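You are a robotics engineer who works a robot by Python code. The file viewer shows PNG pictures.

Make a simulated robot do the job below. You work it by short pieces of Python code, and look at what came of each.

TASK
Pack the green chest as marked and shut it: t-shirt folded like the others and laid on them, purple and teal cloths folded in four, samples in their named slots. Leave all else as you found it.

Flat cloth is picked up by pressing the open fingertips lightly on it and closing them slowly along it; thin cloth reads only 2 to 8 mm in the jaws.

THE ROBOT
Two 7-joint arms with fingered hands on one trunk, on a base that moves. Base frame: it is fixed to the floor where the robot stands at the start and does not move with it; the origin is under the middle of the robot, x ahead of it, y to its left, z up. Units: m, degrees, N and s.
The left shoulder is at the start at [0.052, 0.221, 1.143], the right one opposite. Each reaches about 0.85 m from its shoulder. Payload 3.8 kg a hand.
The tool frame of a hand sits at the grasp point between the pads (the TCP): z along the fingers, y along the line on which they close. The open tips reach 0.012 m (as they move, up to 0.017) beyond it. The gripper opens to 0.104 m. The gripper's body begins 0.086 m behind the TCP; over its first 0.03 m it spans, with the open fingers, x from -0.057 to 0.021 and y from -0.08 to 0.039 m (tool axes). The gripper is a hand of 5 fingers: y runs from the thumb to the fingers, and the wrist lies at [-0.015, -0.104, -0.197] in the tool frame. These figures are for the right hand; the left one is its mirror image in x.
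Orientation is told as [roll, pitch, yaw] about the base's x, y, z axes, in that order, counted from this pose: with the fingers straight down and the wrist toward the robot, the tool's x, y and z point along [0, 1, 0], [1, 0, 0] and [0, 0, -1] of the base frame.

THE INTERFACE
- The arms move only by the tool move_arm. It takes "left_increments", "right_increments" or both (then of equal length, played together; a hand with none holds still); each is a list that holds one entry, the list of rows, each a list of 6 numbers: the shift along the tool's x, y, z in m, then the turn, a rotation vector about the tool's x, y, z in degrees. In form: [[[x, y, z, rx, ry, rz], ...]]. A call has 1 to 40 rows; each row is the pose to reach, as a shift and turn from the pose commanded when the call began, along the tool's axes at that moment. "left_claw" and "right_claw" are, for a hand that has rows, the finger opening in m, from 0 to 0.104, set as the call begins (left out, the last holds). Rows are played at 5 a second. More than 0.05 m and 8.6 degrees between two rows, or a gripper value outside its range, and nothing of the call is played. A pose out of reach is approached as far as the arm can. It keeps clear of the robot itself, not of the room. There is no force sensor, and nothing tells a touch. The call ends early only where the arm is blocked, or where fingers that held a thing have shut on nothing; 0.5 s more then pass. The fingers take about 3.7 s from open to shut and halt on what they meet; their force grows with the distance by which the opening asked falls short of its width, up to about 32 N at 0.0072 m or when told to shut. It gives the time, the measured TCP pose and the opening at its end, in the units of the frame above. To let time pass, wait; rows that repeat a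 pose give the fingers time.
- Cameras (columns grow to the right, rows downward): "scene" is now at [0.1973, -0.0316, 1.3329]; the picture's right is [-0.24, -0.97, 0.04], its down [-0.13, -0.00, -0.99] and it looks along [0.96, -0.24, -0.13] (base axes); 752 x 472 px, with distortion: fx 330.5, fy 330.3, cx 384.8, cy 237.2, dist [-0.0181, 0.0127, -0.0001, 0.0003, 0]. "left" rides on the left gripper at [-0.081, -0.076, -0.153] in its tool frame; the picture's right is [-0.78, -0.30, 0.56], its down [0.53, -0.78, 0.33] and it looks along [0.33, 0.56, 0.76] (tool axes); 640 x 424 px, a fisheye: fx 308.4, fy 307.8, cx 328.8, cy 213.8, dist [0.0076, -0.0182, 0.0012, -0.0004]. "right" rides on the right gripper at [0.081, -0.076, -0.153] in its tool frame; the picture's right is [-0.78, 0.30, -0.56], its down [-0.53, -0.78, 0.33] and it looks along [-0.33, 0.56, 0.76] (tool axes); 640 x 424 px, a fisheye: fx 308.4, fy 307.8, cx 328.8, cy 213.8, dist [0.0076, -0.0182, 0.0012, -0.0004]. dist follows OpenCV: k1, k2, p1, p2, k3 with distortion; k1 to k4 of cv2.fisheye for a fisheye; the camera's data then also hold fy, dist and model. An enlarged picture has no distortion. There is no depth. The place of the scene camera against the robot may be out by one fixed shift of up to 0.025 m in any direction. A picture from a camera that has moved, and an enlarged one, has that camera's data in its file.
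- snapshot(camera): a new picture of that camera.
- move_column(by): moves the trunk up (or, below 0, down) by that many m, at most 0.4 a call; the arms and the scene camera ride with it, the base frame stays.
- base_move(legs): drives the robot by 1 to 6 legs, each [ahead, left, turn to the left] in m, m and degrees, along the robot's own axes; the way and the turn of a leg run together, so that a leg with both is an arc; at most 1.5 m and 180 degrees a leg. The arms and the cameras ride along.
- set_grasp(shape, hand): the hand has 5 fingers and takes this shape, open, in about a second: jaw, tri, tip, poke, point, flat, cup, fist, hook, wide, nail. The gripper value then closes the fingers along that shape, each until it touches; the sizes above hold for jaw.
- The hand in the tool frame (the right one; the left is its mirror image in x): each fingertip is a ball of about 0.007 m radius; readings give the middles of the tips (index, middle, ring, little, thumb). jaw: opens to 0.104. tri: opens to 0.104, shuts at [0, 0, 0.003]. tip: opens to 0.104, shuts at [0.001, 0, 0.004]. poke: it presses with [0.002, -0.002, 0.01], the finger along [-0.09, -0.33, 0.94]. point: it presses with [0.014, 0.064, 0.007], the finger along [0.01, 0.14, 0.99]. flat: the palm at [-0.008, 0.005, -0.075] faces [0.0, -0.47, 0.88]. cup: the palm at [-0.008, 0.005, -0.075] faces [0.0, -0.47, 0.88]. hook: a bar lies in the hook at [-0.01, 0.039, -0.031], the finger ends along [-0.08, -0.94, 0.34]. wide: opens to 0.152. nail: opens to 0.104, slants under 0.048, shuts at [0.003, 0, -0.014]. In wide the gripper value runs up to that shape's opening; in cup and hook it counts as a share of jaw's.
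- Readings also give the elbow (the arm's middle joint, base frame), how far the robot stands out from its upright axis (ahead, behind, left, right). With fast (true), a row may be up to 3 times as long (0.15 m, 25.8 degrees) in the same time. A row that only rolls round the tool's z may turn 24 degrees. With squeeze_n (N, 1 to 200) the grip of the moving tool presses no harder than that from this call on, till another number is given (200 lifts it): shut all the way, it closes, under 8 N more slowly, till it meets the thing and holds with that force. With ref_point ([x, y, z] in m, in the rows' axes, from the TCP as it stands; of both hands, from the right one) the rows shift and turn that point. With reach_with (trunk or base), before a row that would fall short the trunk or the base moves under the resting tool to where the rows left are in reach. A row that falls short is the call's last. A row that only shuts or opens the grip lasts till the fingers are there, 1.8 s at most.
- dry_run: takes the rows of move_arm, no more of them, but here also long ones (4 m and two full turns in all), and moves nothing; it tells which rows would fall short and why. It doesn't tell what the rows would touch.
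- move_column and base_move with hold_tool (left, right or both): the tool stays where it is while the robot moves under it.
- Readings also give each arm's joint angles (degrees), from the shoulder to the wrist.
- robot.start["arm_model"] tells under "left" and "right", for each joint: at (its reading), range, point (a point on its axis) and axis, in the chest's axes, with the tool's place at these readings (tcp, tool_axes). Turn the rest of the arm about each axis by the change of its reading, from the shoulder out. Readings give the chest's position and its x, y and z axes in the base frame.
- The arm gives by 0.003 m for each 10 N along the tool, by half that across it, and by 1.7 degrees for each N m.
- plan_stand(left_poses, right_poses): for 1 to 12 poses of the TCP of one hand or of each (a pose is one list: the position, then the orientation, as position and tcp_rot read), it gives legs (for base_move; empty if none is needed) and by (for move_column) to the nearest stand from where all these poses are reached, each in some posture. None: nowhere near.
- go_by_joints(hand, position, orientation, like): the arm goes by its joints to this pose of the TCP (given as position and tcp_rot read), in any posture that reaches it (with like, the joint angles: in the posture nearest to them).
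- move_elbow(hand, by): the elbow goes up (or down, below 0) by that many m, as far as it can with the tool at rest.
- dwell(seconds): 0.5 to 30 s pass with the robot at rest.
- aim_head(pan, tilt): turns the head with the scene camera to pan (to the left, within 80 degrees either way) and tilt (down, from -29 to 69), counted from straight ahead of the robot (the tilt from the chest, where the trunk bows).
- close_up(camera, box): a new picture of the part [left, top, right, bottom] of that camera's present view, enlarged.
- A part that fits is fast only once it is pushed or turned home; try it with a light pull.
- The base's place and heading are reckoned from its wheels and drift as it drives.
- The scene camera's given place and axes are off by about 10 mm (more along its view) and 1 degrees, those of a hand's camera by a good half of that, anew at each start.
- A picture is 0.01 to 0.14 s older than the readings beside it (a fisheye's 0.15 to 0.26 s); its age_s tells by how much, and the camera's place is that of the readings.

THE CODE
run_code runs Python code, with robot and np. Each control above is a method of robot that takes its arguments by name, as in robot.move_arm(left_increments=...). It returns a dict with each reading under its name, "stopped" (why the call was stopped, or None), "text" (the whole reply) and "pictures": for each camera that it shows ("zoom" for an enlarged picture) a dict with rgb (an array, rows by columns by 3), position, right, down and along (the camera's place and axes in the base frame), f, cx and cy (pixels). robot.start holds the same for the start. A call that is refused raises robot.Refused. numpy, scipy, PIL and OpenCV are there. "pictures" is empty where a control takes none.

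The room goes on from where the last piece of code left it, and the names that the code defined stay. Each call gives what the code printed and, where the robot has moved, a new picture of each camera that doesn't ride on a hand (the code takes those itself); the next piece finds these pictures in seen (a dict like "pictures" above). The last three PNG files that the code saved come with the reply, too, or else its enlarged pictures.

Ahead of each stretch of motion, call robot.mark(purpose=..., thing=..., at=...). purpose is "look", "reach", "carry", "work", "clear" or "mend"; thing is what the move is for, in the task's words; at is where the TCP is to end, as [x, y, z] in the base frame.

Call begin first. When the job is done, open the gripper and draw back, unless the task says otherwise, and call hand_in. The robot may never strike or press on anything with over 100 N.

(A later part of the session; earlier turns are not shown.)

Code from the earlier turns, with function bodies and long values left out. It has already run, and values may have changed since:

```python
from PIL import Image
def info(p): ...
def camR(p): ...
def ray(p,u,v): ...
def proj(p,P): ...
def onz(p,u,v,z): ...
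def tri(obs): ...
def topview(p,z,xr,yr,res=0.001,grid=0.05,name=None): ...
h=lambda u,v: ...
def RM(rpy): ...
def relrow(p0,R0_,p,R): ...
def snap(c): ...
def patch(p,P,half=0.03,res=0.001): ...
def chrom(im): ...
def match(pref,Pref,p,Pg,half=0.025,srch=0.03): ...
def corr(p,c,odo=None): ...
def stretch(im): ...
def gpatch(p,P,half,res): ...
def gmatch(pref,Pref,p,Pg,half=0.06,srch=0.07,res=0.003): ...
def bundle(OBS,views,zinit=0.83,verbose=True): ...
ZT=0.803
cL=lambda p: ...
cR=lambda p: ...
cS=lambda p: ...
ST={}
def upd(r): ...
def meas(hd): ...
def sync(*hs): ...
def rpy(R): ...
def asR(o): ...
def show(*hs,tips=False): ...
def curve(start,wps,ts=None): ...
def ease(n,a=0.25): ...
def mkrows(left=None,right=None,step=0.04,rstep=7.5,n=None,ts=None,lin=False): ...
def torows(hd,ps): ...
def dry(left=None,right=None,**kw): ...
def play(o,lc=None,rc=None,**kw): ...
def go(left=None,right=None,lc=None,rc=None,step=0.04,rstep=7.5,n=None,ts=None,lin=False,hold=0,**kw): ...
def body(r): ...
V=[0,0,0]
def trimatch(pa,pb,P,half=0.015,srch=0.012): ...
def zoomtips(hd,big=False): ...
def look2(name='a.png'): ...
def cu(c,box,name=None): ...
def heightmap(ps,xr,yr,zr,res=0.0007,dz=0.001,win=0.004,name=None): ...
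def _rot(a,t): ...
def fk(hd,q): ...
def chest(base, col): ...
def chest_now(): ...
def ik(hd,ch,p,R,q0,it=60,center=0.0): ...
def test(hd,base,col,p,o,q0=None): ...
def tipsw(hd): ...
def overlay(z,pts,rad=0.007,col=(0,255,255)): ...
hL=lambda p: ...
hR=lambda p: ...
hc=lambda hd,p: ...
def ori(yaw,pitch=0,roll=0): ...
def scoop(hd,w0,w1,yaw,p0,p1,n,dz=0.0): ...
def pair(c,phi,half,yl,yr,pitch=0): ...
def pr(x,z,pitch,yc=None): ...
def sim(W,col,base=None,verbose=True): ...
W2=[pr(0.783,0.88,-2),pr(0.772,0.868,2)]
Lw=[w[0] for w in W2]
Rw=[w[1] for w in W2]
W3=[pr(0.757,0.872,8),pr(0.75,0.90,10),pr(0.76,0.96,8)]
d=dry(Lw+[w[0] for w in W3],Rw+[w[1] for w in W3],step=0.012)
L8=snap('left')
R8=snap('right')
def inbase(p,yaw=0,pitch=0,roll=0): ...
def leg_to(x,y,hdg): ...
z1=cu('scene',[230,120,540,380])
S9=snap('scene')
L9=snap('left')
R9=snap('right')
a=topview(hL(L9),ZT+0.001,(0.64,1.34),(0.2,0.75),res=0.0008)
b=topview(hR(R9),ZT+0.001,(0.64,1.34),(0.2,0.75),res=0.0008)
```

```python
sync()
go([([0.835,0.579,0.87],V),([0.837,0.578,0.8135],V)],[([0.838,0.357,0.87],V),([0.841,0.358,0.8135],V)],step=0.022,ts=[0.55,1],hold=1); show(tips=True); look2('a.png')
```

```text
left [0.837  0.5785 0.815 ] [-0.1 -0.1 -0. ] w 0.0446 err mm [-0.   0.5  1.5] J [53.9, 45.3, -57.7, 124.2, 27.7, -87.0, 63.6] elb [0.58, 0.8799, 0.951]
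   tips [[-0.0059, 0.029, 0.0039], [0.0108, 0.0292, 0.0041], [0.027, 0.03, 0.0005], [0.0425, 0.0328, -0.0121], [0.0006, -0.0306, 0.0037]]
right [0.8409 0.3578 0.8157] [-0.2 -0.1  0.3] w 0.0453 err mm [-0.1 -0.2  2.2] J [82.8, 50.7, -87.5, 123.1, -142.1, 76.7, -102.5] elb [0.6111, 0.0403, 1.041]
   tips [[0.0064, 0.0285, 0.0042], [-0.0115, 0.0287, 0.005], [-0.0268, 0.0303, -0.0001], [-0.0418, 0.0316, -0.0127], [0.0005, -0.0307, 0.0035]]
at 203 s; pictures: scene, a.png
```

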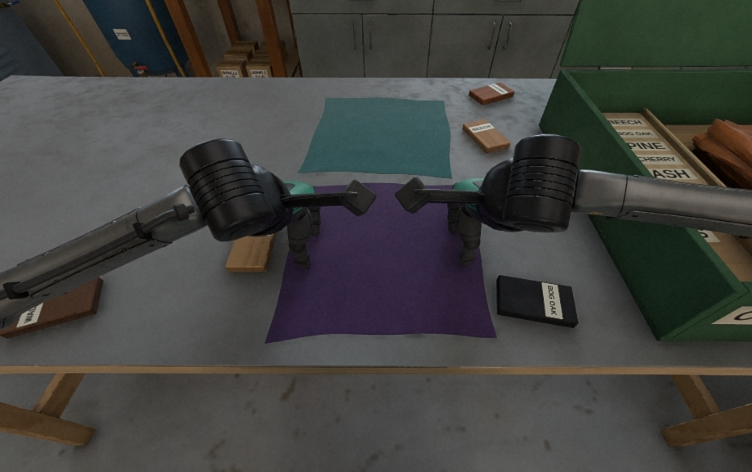

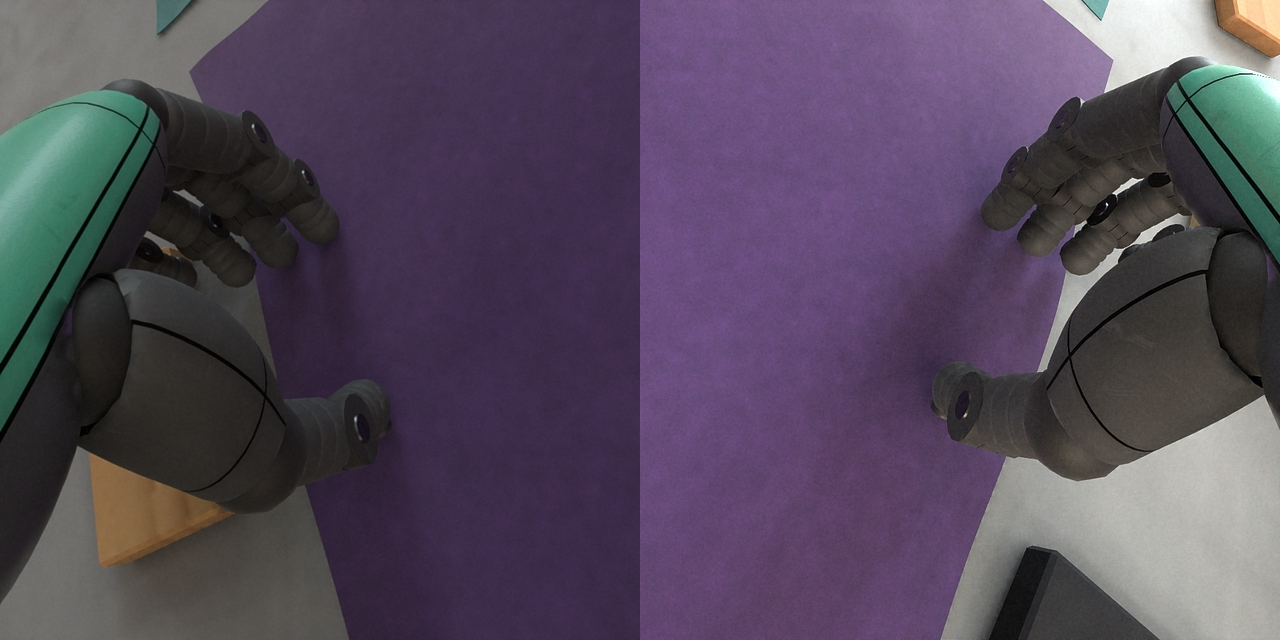

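```python
go([([0.837,0.578,0.8125],V)],[([0.841,0.358,0.813],V)],n=1,hold=4,lc=0,rc=0,squeeze_n=10); show(tips=True); look2('a.png')
robot.mark(purpose="work", thing="purple cloth", at=[0.795,0.578,0.825])
go([([0.84,0.579,0.87],V)],[([0.844,0.357,0.87],V)],step=0.015); show(tips=True); look2('b.png')
```

```text
left [0.8364 0.5779 0.8153] [-0.1 -0.2  0. ] w 0.0 err mm [-0.6 -0.1  2.8] J [53.9, 45.2, -57.7, 124.3, 27.6, -87.0, 63.7] elb [0.5798, 0.879, 0.9508]
   tips [[-0.0054, 0.003, 0.0042], [0.0114, -0.0008, 0.0028], [0.0267, 0.0002, 0.0003], [0.0422, 0.0018, -0.0122], [0.0014, -0.0029, 0.0041]]
right [0.8416 0.3582 0.8168] [ 0.  -0.1  0.2] w 0.0 err mm [0.6 0.2 3.8] J [82.9, 50.7, -87.4, 123.1, -141.9, 76.6, -102.5] elb [0.6111, 0.0403, 1.041]
   tips [[0.006, 0.0008, 0.0041], [-0.0116, -0.0007, 0.0037], [-0.0273, 0.0, -0.0005], [-0.0422, 0.0015, -0.0136], [-0.0001, -0.0109, 0.004]]
left [0.8397 0.5793 0.8703] [-0.1  0.   0. ] w 0.0 err mm [-0.3  0.3  0.3] J [58.8, 43.9, -53.1, 126.1, 34.1, -94.0, 61.4] elb [0.5968, 0.8749, 0.9651]
   tips [[-0.0059, 0.0016, 0.0038], [0.0108, 0.0024, 0.0039], [0.0268, 0.0043, 0.0001], [0.0418, 0.0051, -0.0124], [0.0023, -0.0072, 0.0035]]
right [0.8434 0.3569 0.8705] [-0.1  0.2  0.2] w 0.0 err mm [-0.6 -0.1  0.5] J [87.8, 51.4, -82.8, 124.9, -133.8, 81.4, -105.6] elb [0.613, 0.0378, 1.061]
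   tips [[0.006, 0.0008, 0.0041], [-0.0116, -0.0007, 0.0037], [-0.0273, 0.0, -0.0005], [-0.0422, 0.0015, -0.0136], [0.0005, -0.0105, 0.0041]]
at 208 s; pictures: scene, a.png, b.png
```

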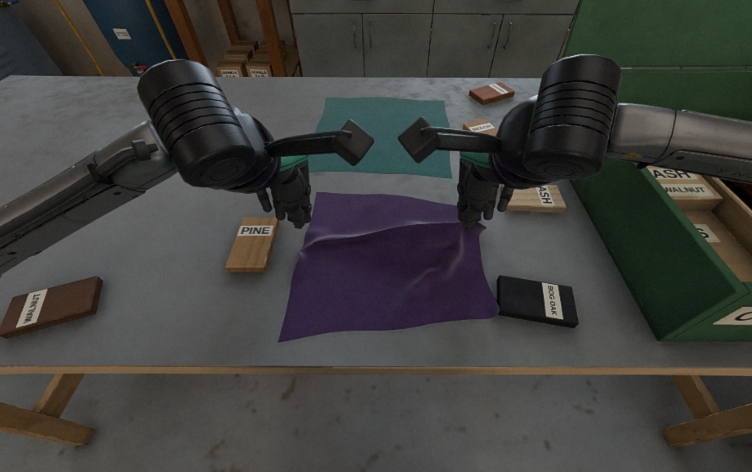

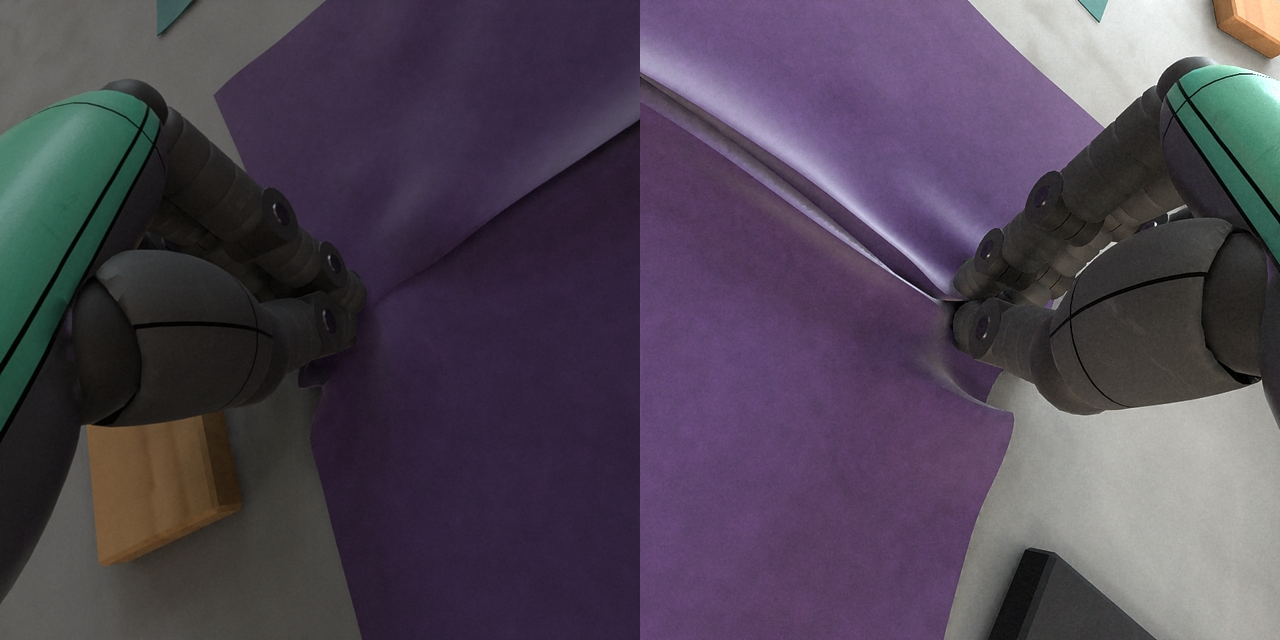

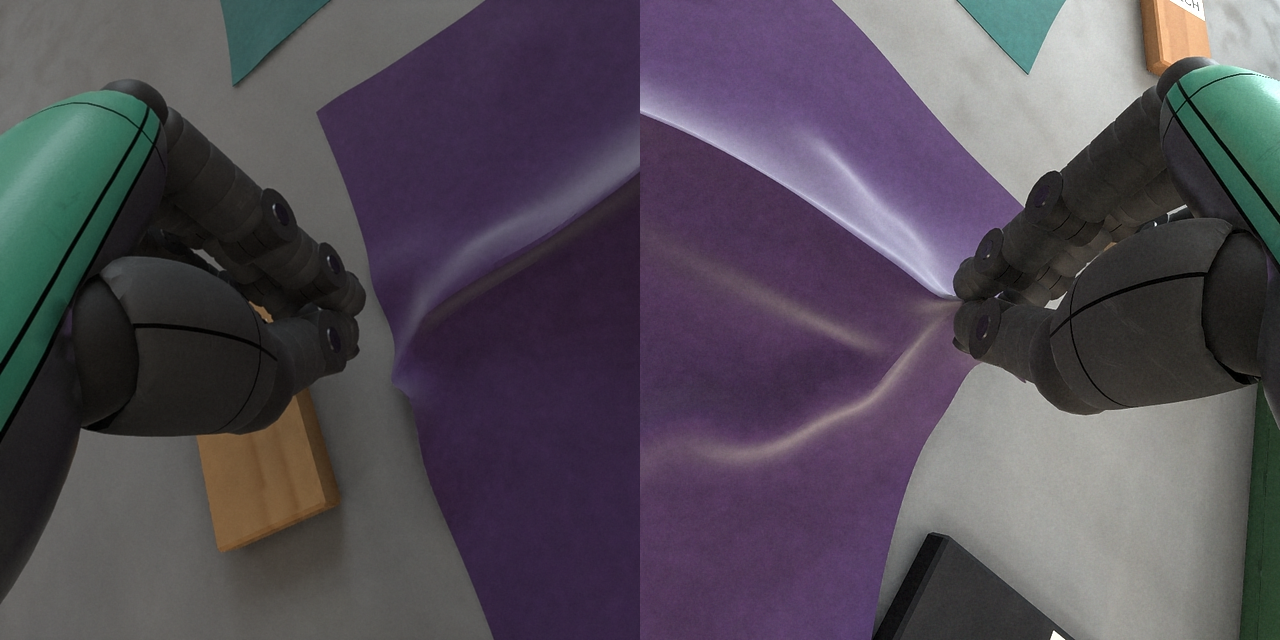

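```python
S9=snap('scene');L9=snap('left')
a=topview(hL(L9),ZT+0.001,(0.66,1.02),(0.3,0.68),res=0.0005,grid=0.02);b=topview(cS(S9),ZT+0.001,(0.66,1.02),(0.3,0.68),res=0.0005,grid=0.02)
Image.fromarray(np.hstack([a,b])).save('b.png'); z=cu('scene',[260,170,520,350],'a.png')
```

```text
at 211 s; pictures: b.png, a.png
```

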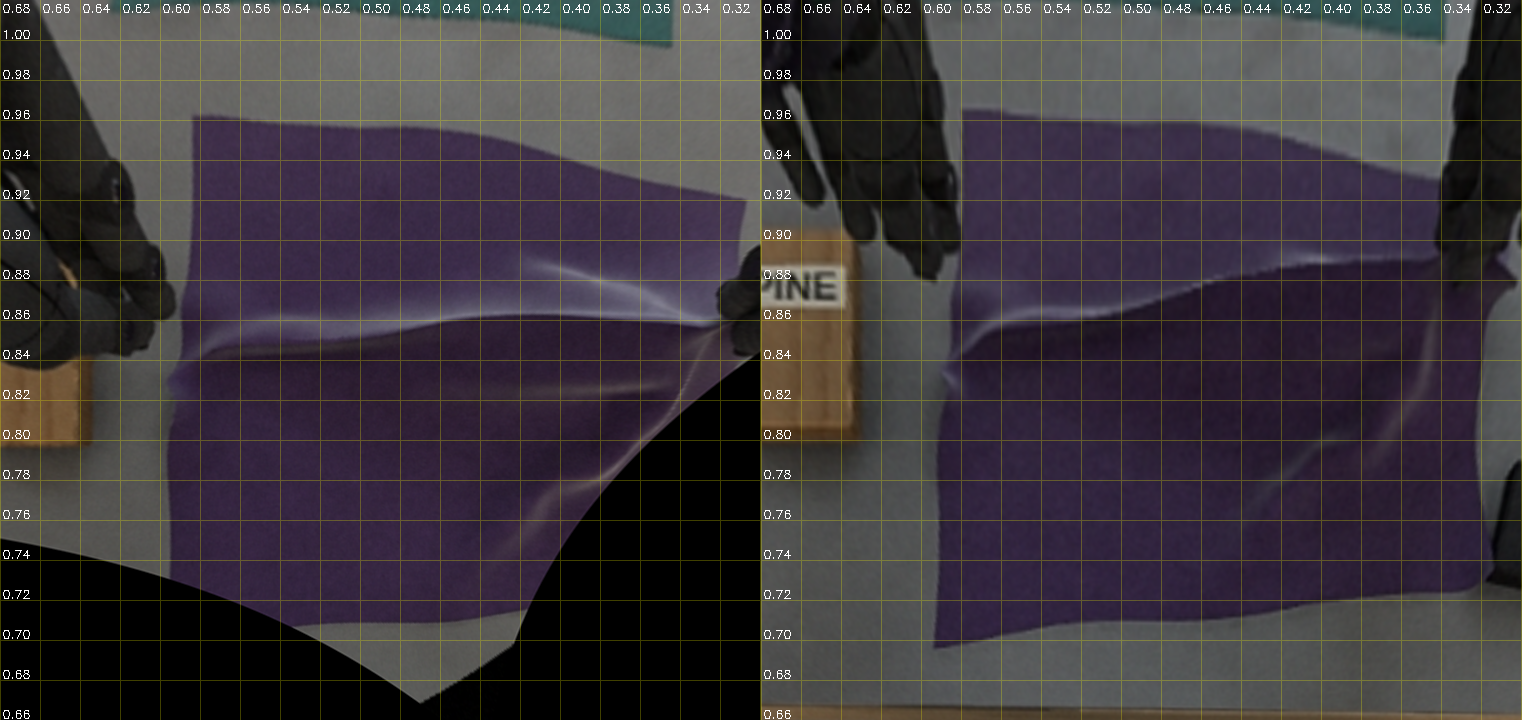

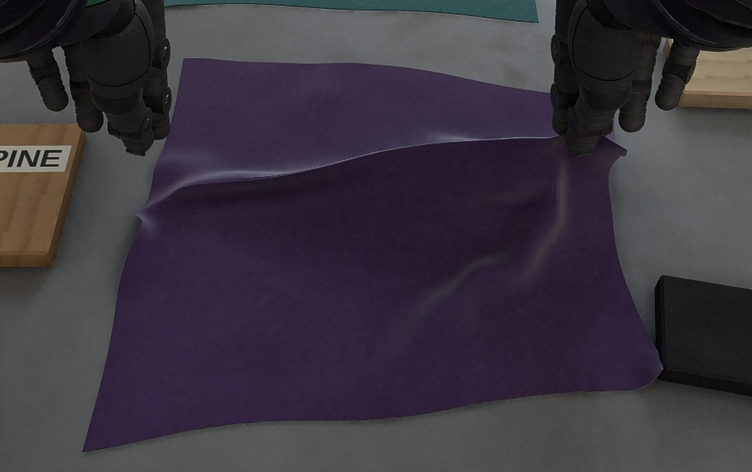

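```python
R9=snap('right')
b=topview(hR(R9),ZT+0.001,(0.66,1.02),(0.26,0.64),res=0.0005,grid=0.02,name='b.png')
z=cu('scene',[440,180,540,330],'a.png'); Image.fromarray(R9['rgb']).resize((1280,848)).save('c.png')
```

```text
at 213 s; pictures: b.png, a.png, c.png
```

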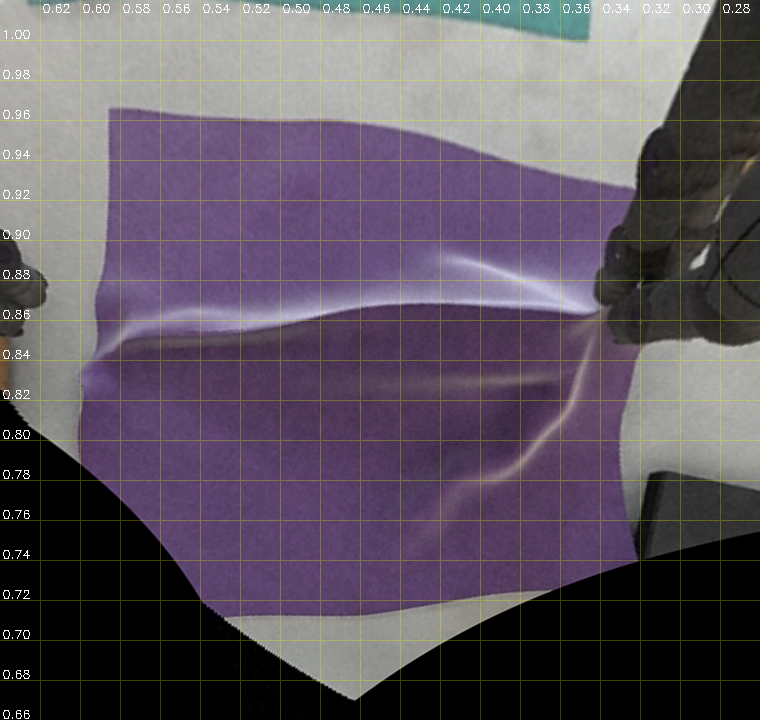

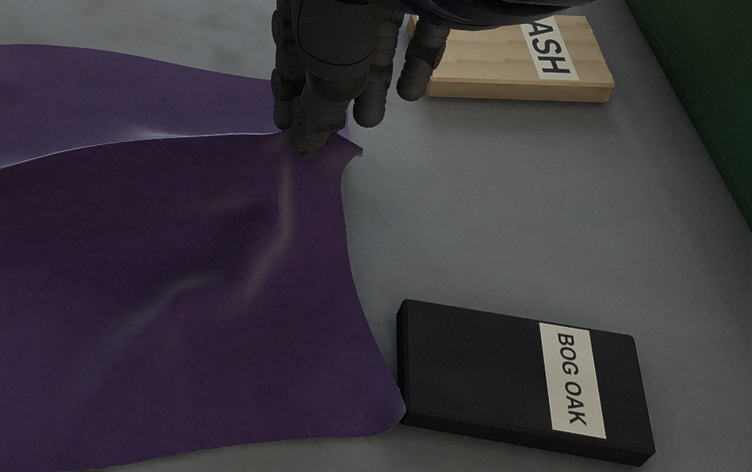

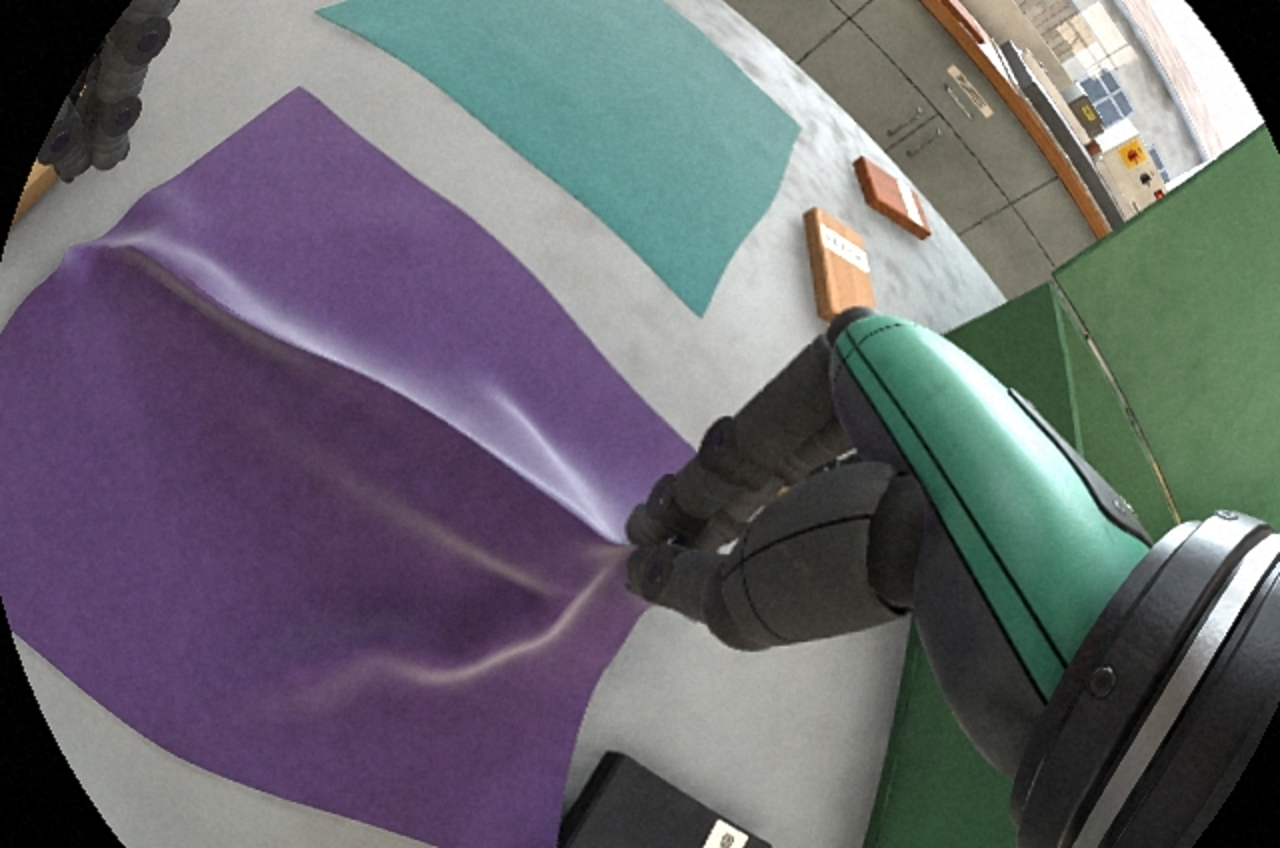

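```python
robot.mark(purpose="mend", thing="purple cloth", at=[0.94,0.385,0.817])
go(right=[([0.843,0.362,0.845],V)],n=3)
go(right=[([0.843,0.362,0.845],V),([0.853,0.362,0.86],ori(0,4))],n=9,ts=[0.6,1],lin=True,rc=0.045)
R9=snap('right'); topview(hR(R9),ZT+0.001,(0.66,1.02),(0.26,0.64),res=0.0005,grid=0.02,name='b.png'); z=cu('scene',[260,170,520,350],'a.png')
```

```text
at 218 s; pictures: scene, b.png, a.png
```

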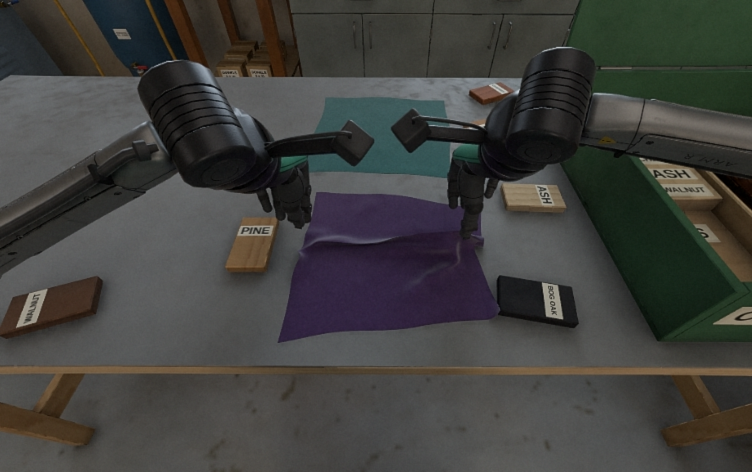

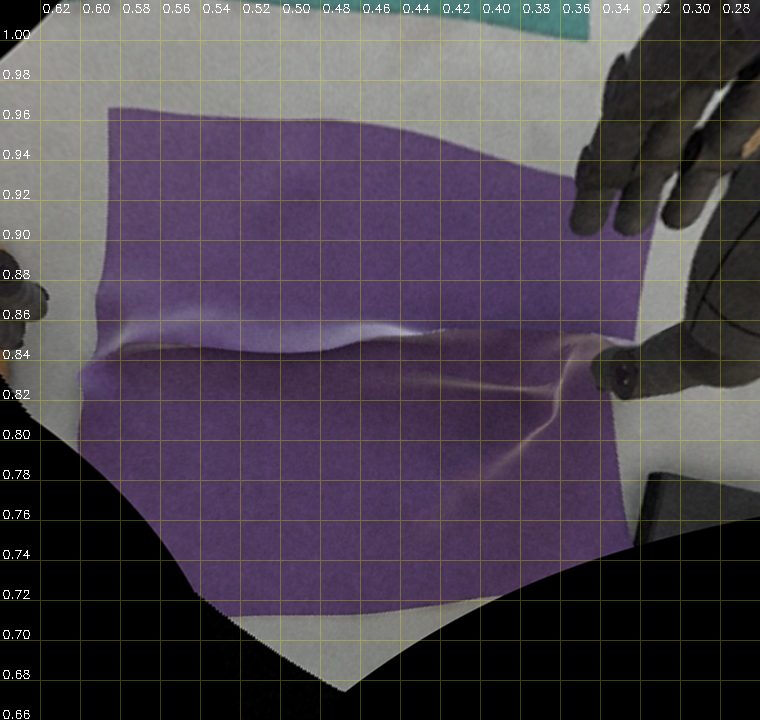

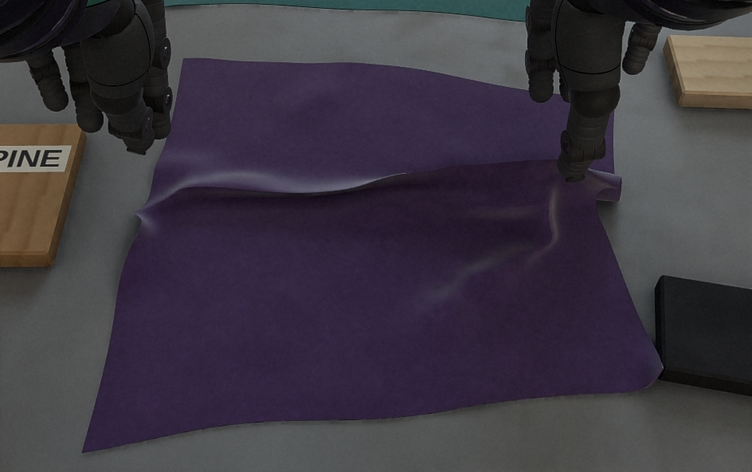

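```python
P20=ori(0,18)
go(right=[([0.878,0.36,0.845],P20),([0.882,0.36,0.8228],P20)],step=0.015,hold=1); show('right')
go(right=[([0.957,0.382,0.8228],P20)],step=0.012); show('right')
go(left=[([0.83,0.565,0.86],ori(0,-2))],right=[([0.955,0.382,0.85],ori(0,14)),([0.86,0.365,0.865],ori(0,-2))],step=0.025,lc=0.05,rc=0.05); show()
R9=snap('right');L9=snap('left')
a=topview(hL(L9),ZT+0.001,(0.66,1.04),(0.28,0.66),res=0.0005,grid=0.02);b=topview(hR(R9),ZT+0.001,(0.66,1.04),(0.28,0.66),res=0.0005,grid=0.02)
Image.fromarray(np.hstack([a,b])).save('b.png'); topview(cS(snap('scene')),ZT+0.001,(0.66,1.04),(0.28,0.66),res=0.0005,grid=0.02,name='a.png')
```

```text
right [0.8822 0.3605 0.8243] [ 0.3 18.1  0.5] w 0.0442 err mm [0.2 0.5 1.5] J [86.6, 40.5, -82.1, 99.9, -117.0, 80.2, -120.6] elb [0.6481, 0.08, 1.048]
right [0.956  0.3825 0.8247] [ 0.3 18.   0.5] w 0.0453 err mm [-1.   0.5  1.9] J [88.6, 27.5, -81.7, 77.3, -115.4, 77.4, -130.0] elb [0.68, 0.138, 1.0501]
left [0.8299 0.5655 0.8602] [-0.1 -2.   0.1] w 0.0508 err mm [-0.1  0.5  0.2] J [57.3, 42.8, -55.6, 128.2, 29.1, -94.1, 64.2] elb [0.5948, 0.87, 0.9568]
right [0.8593 0.3646 0.8651] [-0.1 -1.9  0.2] w 0.0501 err mm [-0.7 -0.4  0.1] J [87.8, 49.2, -84.3, 122.4, -137.0, 79.8, -104.7] elb [0.621, 0.0459, 1.0579]
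at 226 s; pictures: scene, b.png, a.png
```

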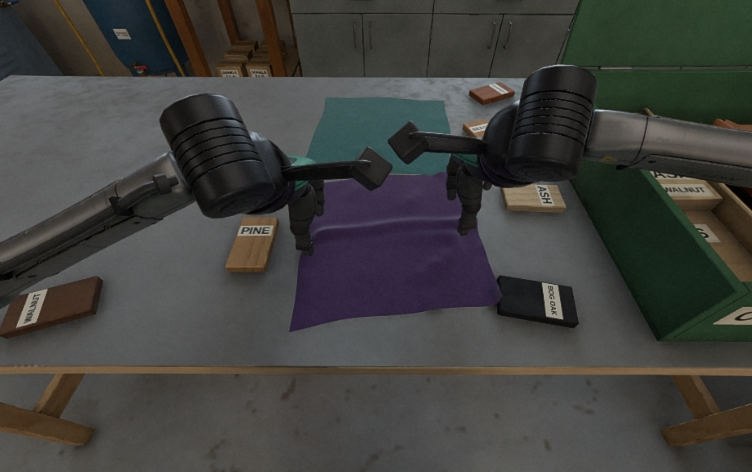

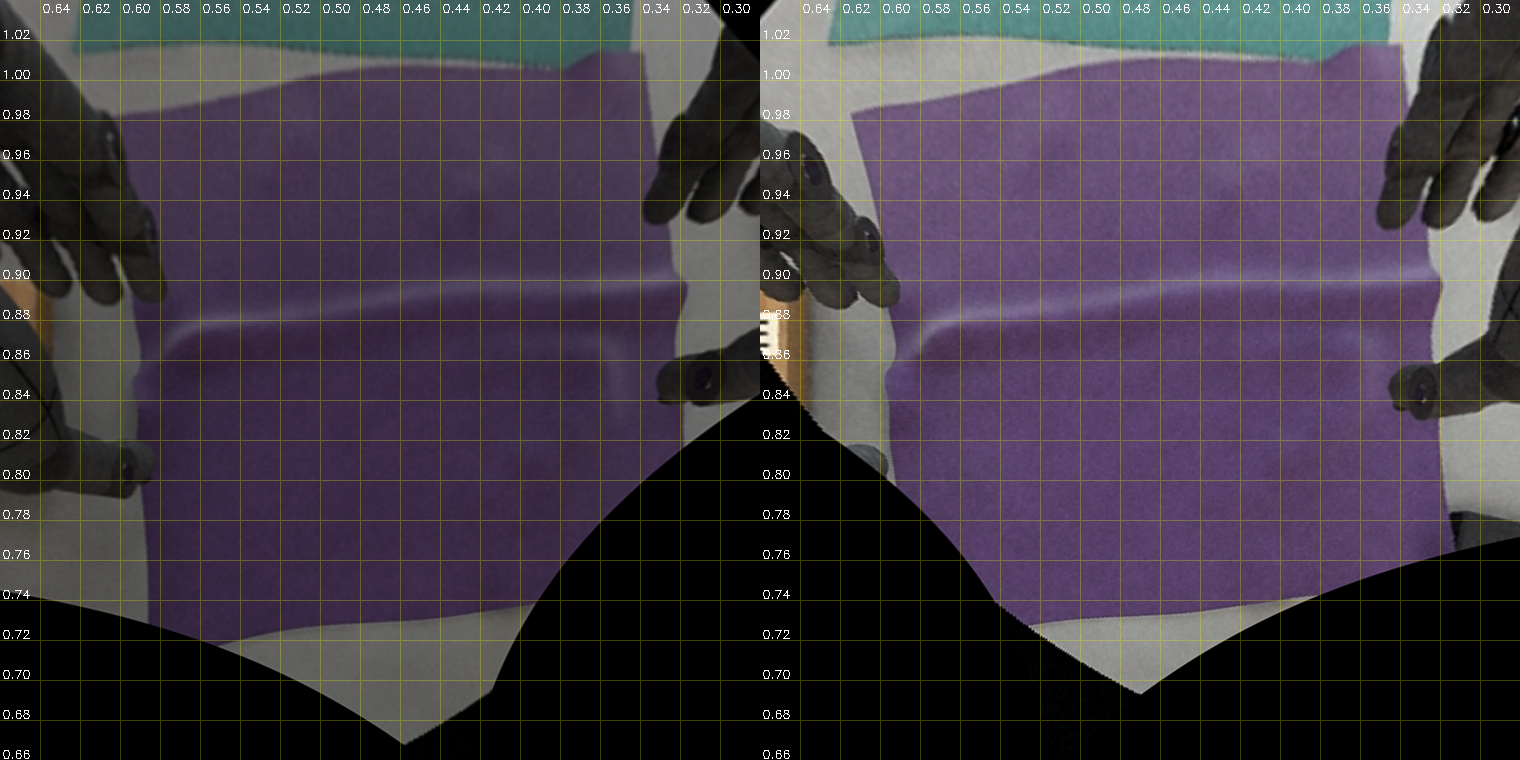

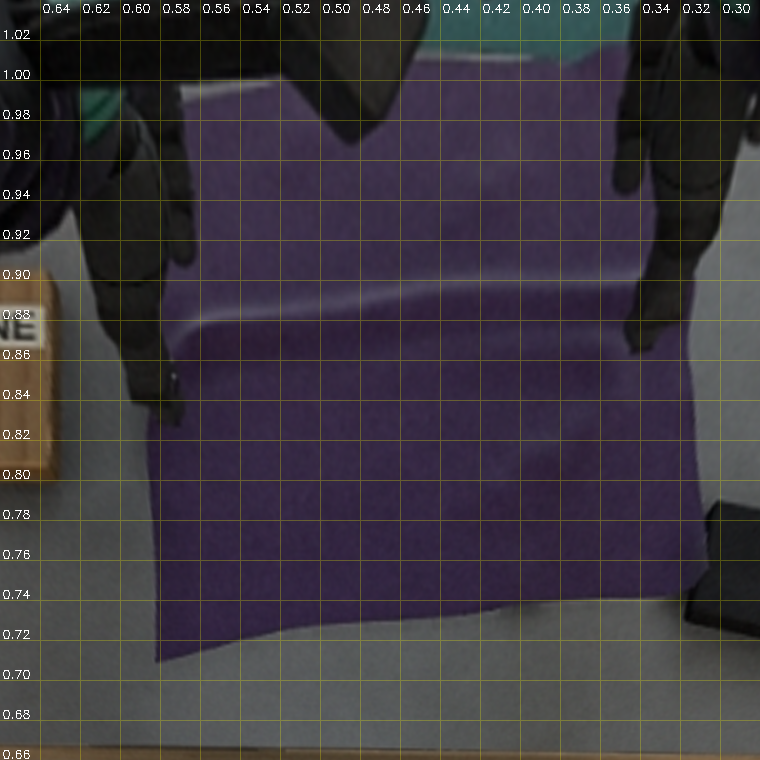

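```python
def fwd(yaw): return np.array([np.cos(np.radians(yaw)),np.sin(np.radians(yaw)),0])
OL=ori(5.5,-2);OR=ori(5.5,-2)
pl=np.array([0.851,0.563,0.8128]);pr_=np.array([0.877,0.353,0.8132])
go([(pl+[0,0,0.025],OL),(pl,OL)],[(pr_+[0,0,0.025],OR),(pr_,OR)],step=0.013,hold=1); show(tips=True); look2('a.png')
f=fwd(5.5)*0.025
go([(pl-f,OL)],[(pr_-f,OR)],n=9,lin=True,hold=2,lc=0,rc=0,squeeze_n=10); show(tips=True); look2('b.png')
go([(pl-f+[0,0,0.02],OL)],[(pr_-f+[0,0,0.02],OR)],step=0.01); show(tips=True); look2('c.png')
```

```text
left [0.8501 0.5632 0.8155] [ 0.  -1.7  5.3] w 0.0501 err mm [-0.9  0.2  2.7] J [54.7, 39.3, -58.8, 120.8, 22.3, -91.5, 67.6] elb [0.5949, 0.855, 0.9399]
   tips [[-0.0069, 0.0324, 0.0036], [0.0111, 0.0321, 0.0035], [0.0278, 0.0334, 0.0015], [0.0433, 0.0348, -0.0115], [-0.0004, -0.0326, 0.0031]]
right [0.8762 0.3527 0.816 ] [-0.2 -1.6  5.5] w 0.0504 err mm [-0.8 -0.3  2.8] J [83.5, 50.6, -87.1, 116.9, -140.5, 68.8, -111.0] elb [0.6122, 0.04, 1.0431]
   tips [[0.0054, 0.0318, 0.0046], [-0.0103, 0.0314, 0.0044], [-0.0276, 0.0319, 0.001], [-0.0426, 0.0342, -0.0123], [-0.0006, -0.0334, 0.0028]]
left [0.8254 0.5616 0.8159] [ 0.1 -1.9  5.3] w 0.0 err mm [-0.7  1.   3.1] J [53.5, 41.0, -60.1, 125.7, 21.1, -93.6, 70.3] elb [0.5878, 0.8619, 0.9389]
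   tips [[-0.0066, 0.0039, 0.0049], [0.0108, 0.0007, 0.0052], [0.0278, 0.0, -0.0003], [0.0432, 0.0025, -0.0131], [-0.0018, -0.0101, 0.0041]]
right [0.8522 0.3502 0.8166] [-0.3 -2.   5.6] w 0.0 err mm [ 0.1 -0.4  3.4] J [82.6, 53.4, -87.4, 122.5, -142.7, 70.4, -108.5] elb [0.6011, 0.0309, 1.0431]
   tips [[0.0058, 0.0024, 0.0041], [-0.0117, 0.005, 0.0048], [-0.0278, 0.0003, 0.0003], [-0.0428, 0.0015, -0.0117], [0.0001, -0.0099, 0.0039]]
left [0.8258 0.5617 0.8329] [ 0.2 -1.8  5.3] w 0.0 err mm [-0.3  1.1  0.1] J [54.9, 40.6, -58.5, 126.8, 23.2, -96.1, 69.5] elb [0.5931, 0.8599, 0.943]
   tips [[-0.008, 0.0035, 0.0044], [0.0108, 0.0007, 0.0052], [0.0278, 0.0, -0.0003], [0.0432, 0.0025, -0.0131], [-0.0018, -0.0101, 0.0041]]
right [0.8514 0.3501 0.8332] [-0.3 -1.7  5.5] w 0.0 err mm [-0.7 -0.5  0. ] J [85.5, 53.9, -87.4, 123.7, -139.6, 71.7, -108.9] elb [0.602, 0.029, 1.053]
   tips [[0.0069, 0.0028, 0.0041], [-0.0107, 0.0032, 0.0042], [-0.0278, 0.0003, 0.0003], [-0.0428, 0.0015, -0.0117], [0.0001, -0.0101, 0.0025]]
at 232 s; pictures: scene, a.png, b.png, c.png
```

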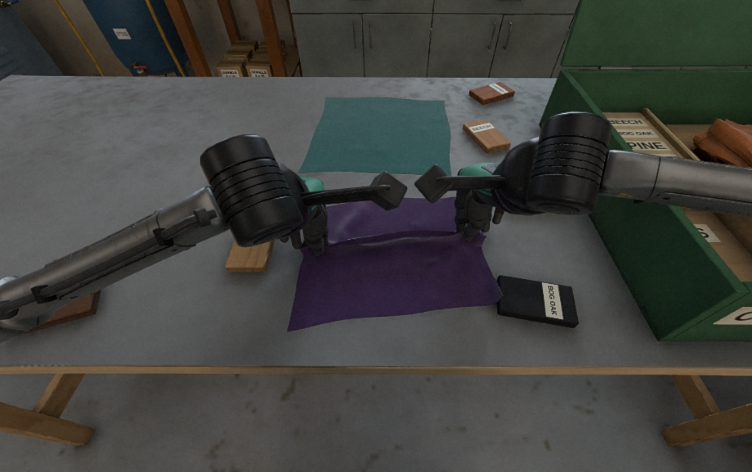

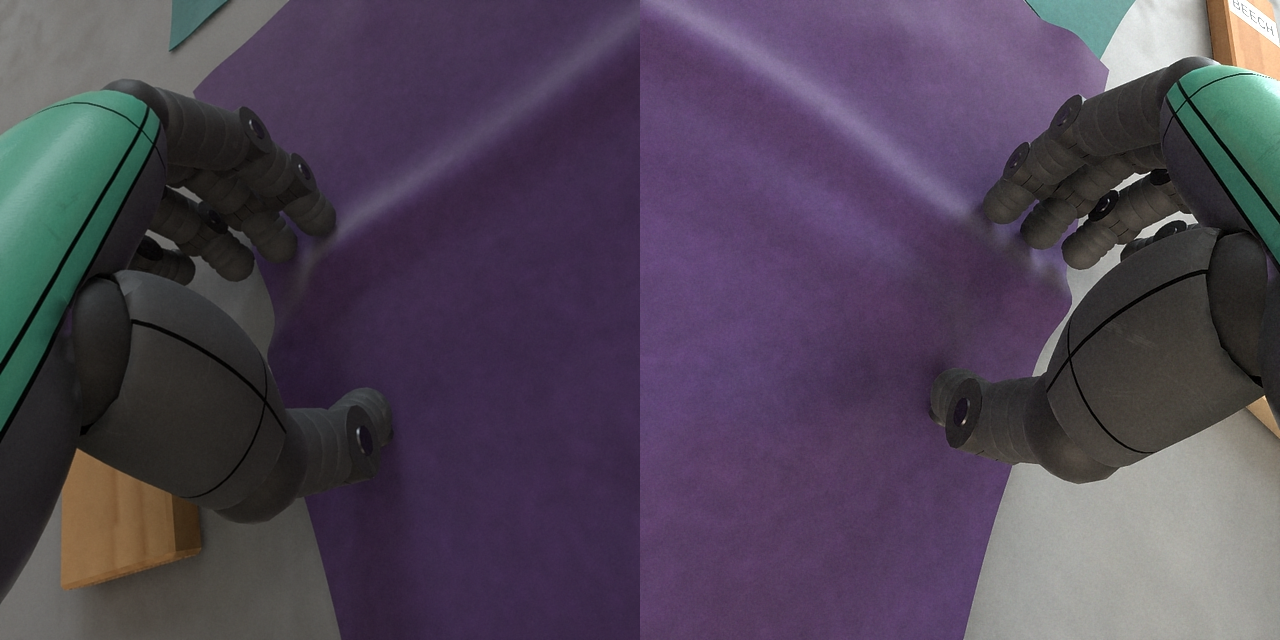

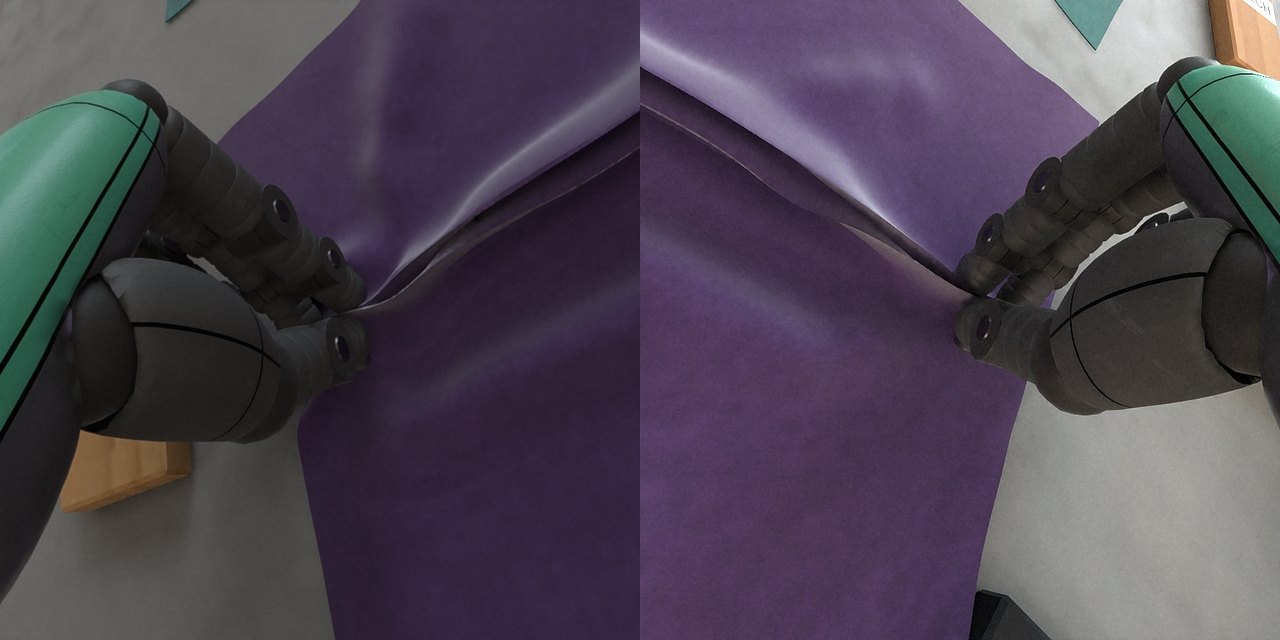

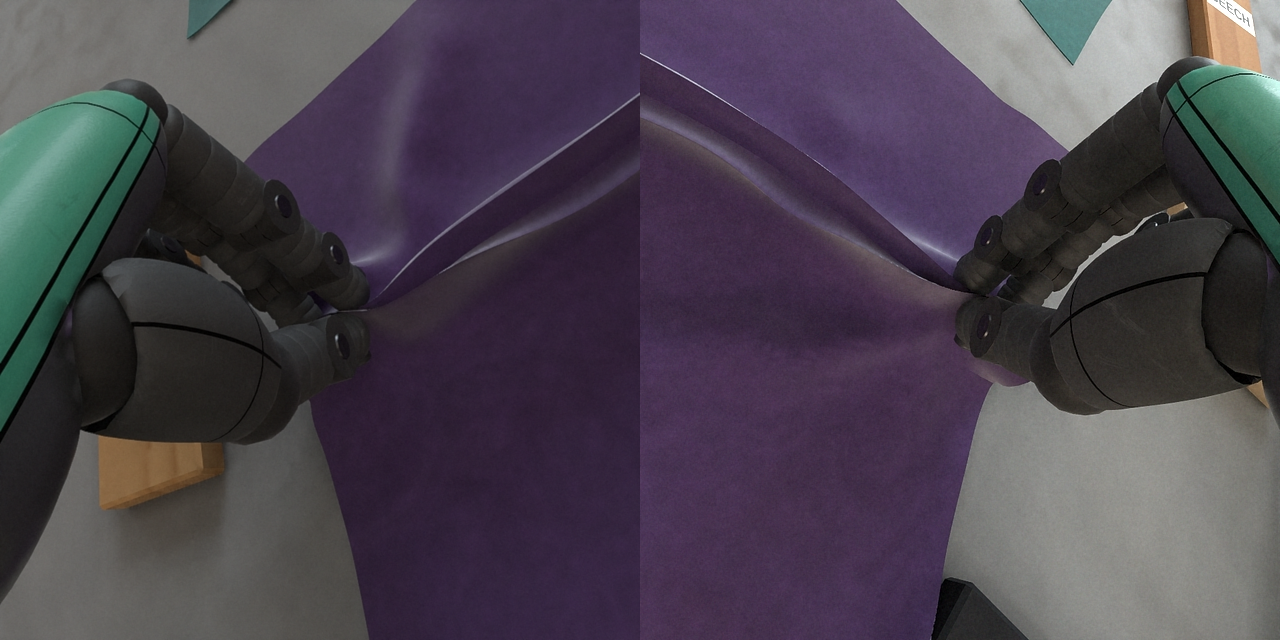

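```python
robot.mark(purpose="work", thing="purple cloth", at=[0.80,0.578,0.825])
W=[pair([0.845,0.462,0.89],95,0.107,4,4,-2),pair([0.87,0.468,0.945],92,0.1075,2,2,-4),pair([0.925,0.47,0.955],90,0.1075,0,0,-6)]
go([w[0] for w in W],[w[1] for w in W],step=0.018,hold=2); show()
z=cu('scene',[250,90,530,300],'a.png'); R9=snap('right');L9=snap('left'); Image.fromarray(np.hstack([L9['rgb'],R9['rgb']])).save('b.png')
```

```text
left [0.9256 0.5781 0.9539] [ 0.1 -6.1  0. ] w 0.0 err mm [ 0.6  0.6 -1.1] J [70.1, 35.5, -48.7, 111.6, 35.1, -94.2, 51.8] elb [0.6419, 0.841, 0.9918]
right [0.925  0.3626 0.9542] [-0.2 -5.7  0.1] w 0.0 err mm [ 0.   0.1 -0.8] J [96.5, 44.3, -78.9, 110.8, -129.1, 80.7, -114.0] elb [0.6419, 0.064, 1.0921]
at 237 s; pictures: scene, a.png, b.png
```

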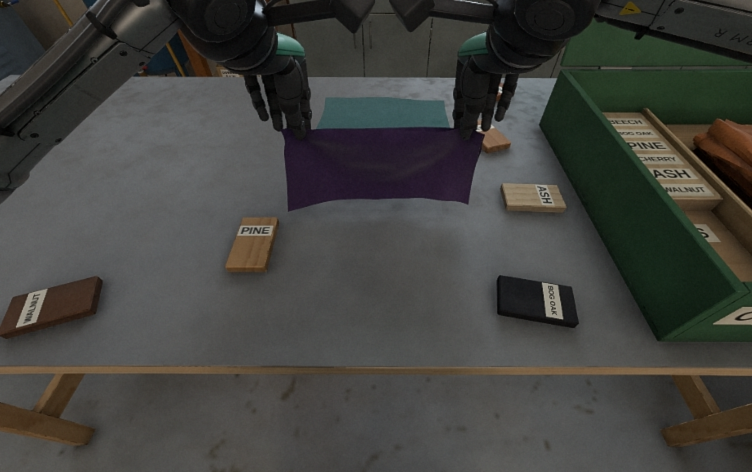

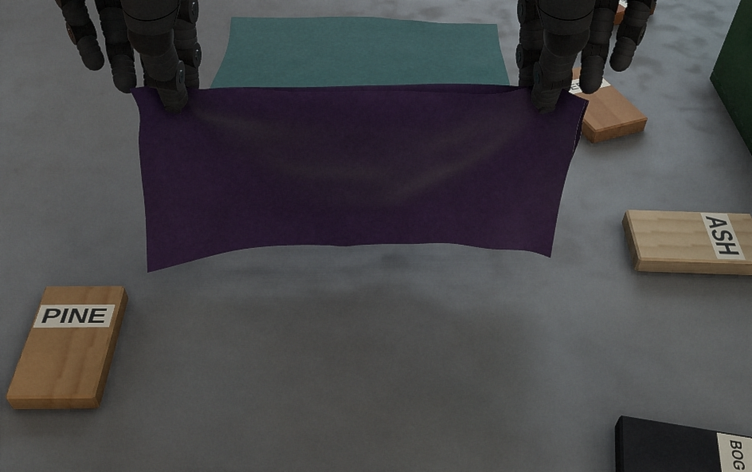

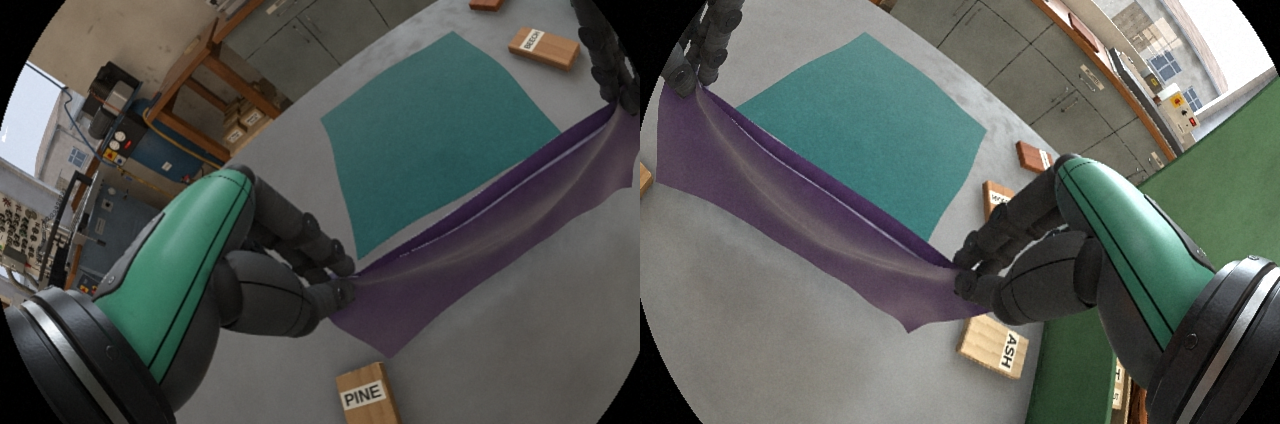

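```python
W=[pair([x,0.47,z],90,0.1075,0,0,p) for x,z,p in [(0.915,0.925,-8),(0.875,0.90,-12),(0.83,0.86,-16),(0.79,0.824,-20)]]
go([w[0] for w in W],[w[1] for w in W],step=0.016); show()
robot.mark(purpose="clear", thing="purple cloth", at=[0.77,0.578,0.9])
W=[pair([0.772,0.47,0.829],90,0.1075,0,0,-14)]
go([w[0] for w in W],[w[1] for w in W],n=7,lin=True,lc=0.036,rc=0.036)
W=[pair([0.765,0.47,0.875],90,0.1075,0,0,-5)]
go([w[0] for w in W],[w[1] for w in W],step=0.015); show()
z=cu('scene',[250,170,530,350],'a.png'); R9=snap('right');L9=snap('left'); look2('c.png')
a=topview(hL(L9),ZT+0.002,(0.68,1.0),(0.28,0.66),res=0.0005,grid=0.02);b=topview(hR(R9),ZT+0.002,(0.68,1.0),(0.28,0.66),res=0.0005,grid=0.02)
Image.fromarray(np.hstack([a,b])).save('b.png')
```

```text
left [0.7896 0.5779 0.8242] [  0.1 -19.8   0.1] w 0.0 err mm [-0.4  0.4  0.2] J [43.3, 53.1, -65.3, 141.2, -4.3, -84.8, 76.0] elb [0.533, 0.9072, 0.944]
right [0.7892 0.3622 0.8238] [  0.  -19.8   0. ] w 0.0 err mm [-0.8 -0.3 -0.2] J [124.9, 35.2, -141.3, 140.9, -163.5, 78.8, -51.7] elb [0.651, 0.094, 1.1829]
left [0.7641 0.5781 0.8745] [ 0.  -4.9  0.1] w 0.0345 err mm [-0.9  0.6 -0.5] J [51.5, 49.0, -53.6, 144.0, 25.6, -99.7, 69.2] elb [0.566, 0.895, 0.9551]
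right [0.7646 0.362  0.8748] [-0.1 -4.8  0. ] w 0.0357 err mm [-0.4 -0.5 -0.2] J [130.6, 47.8, -126.5, 143.3, -133.3, 71.9, -74.7] elb [0.6078, 0.0471, 1.1939]
at 243 s; pictures: scene, a.png, c.png, b.png
```

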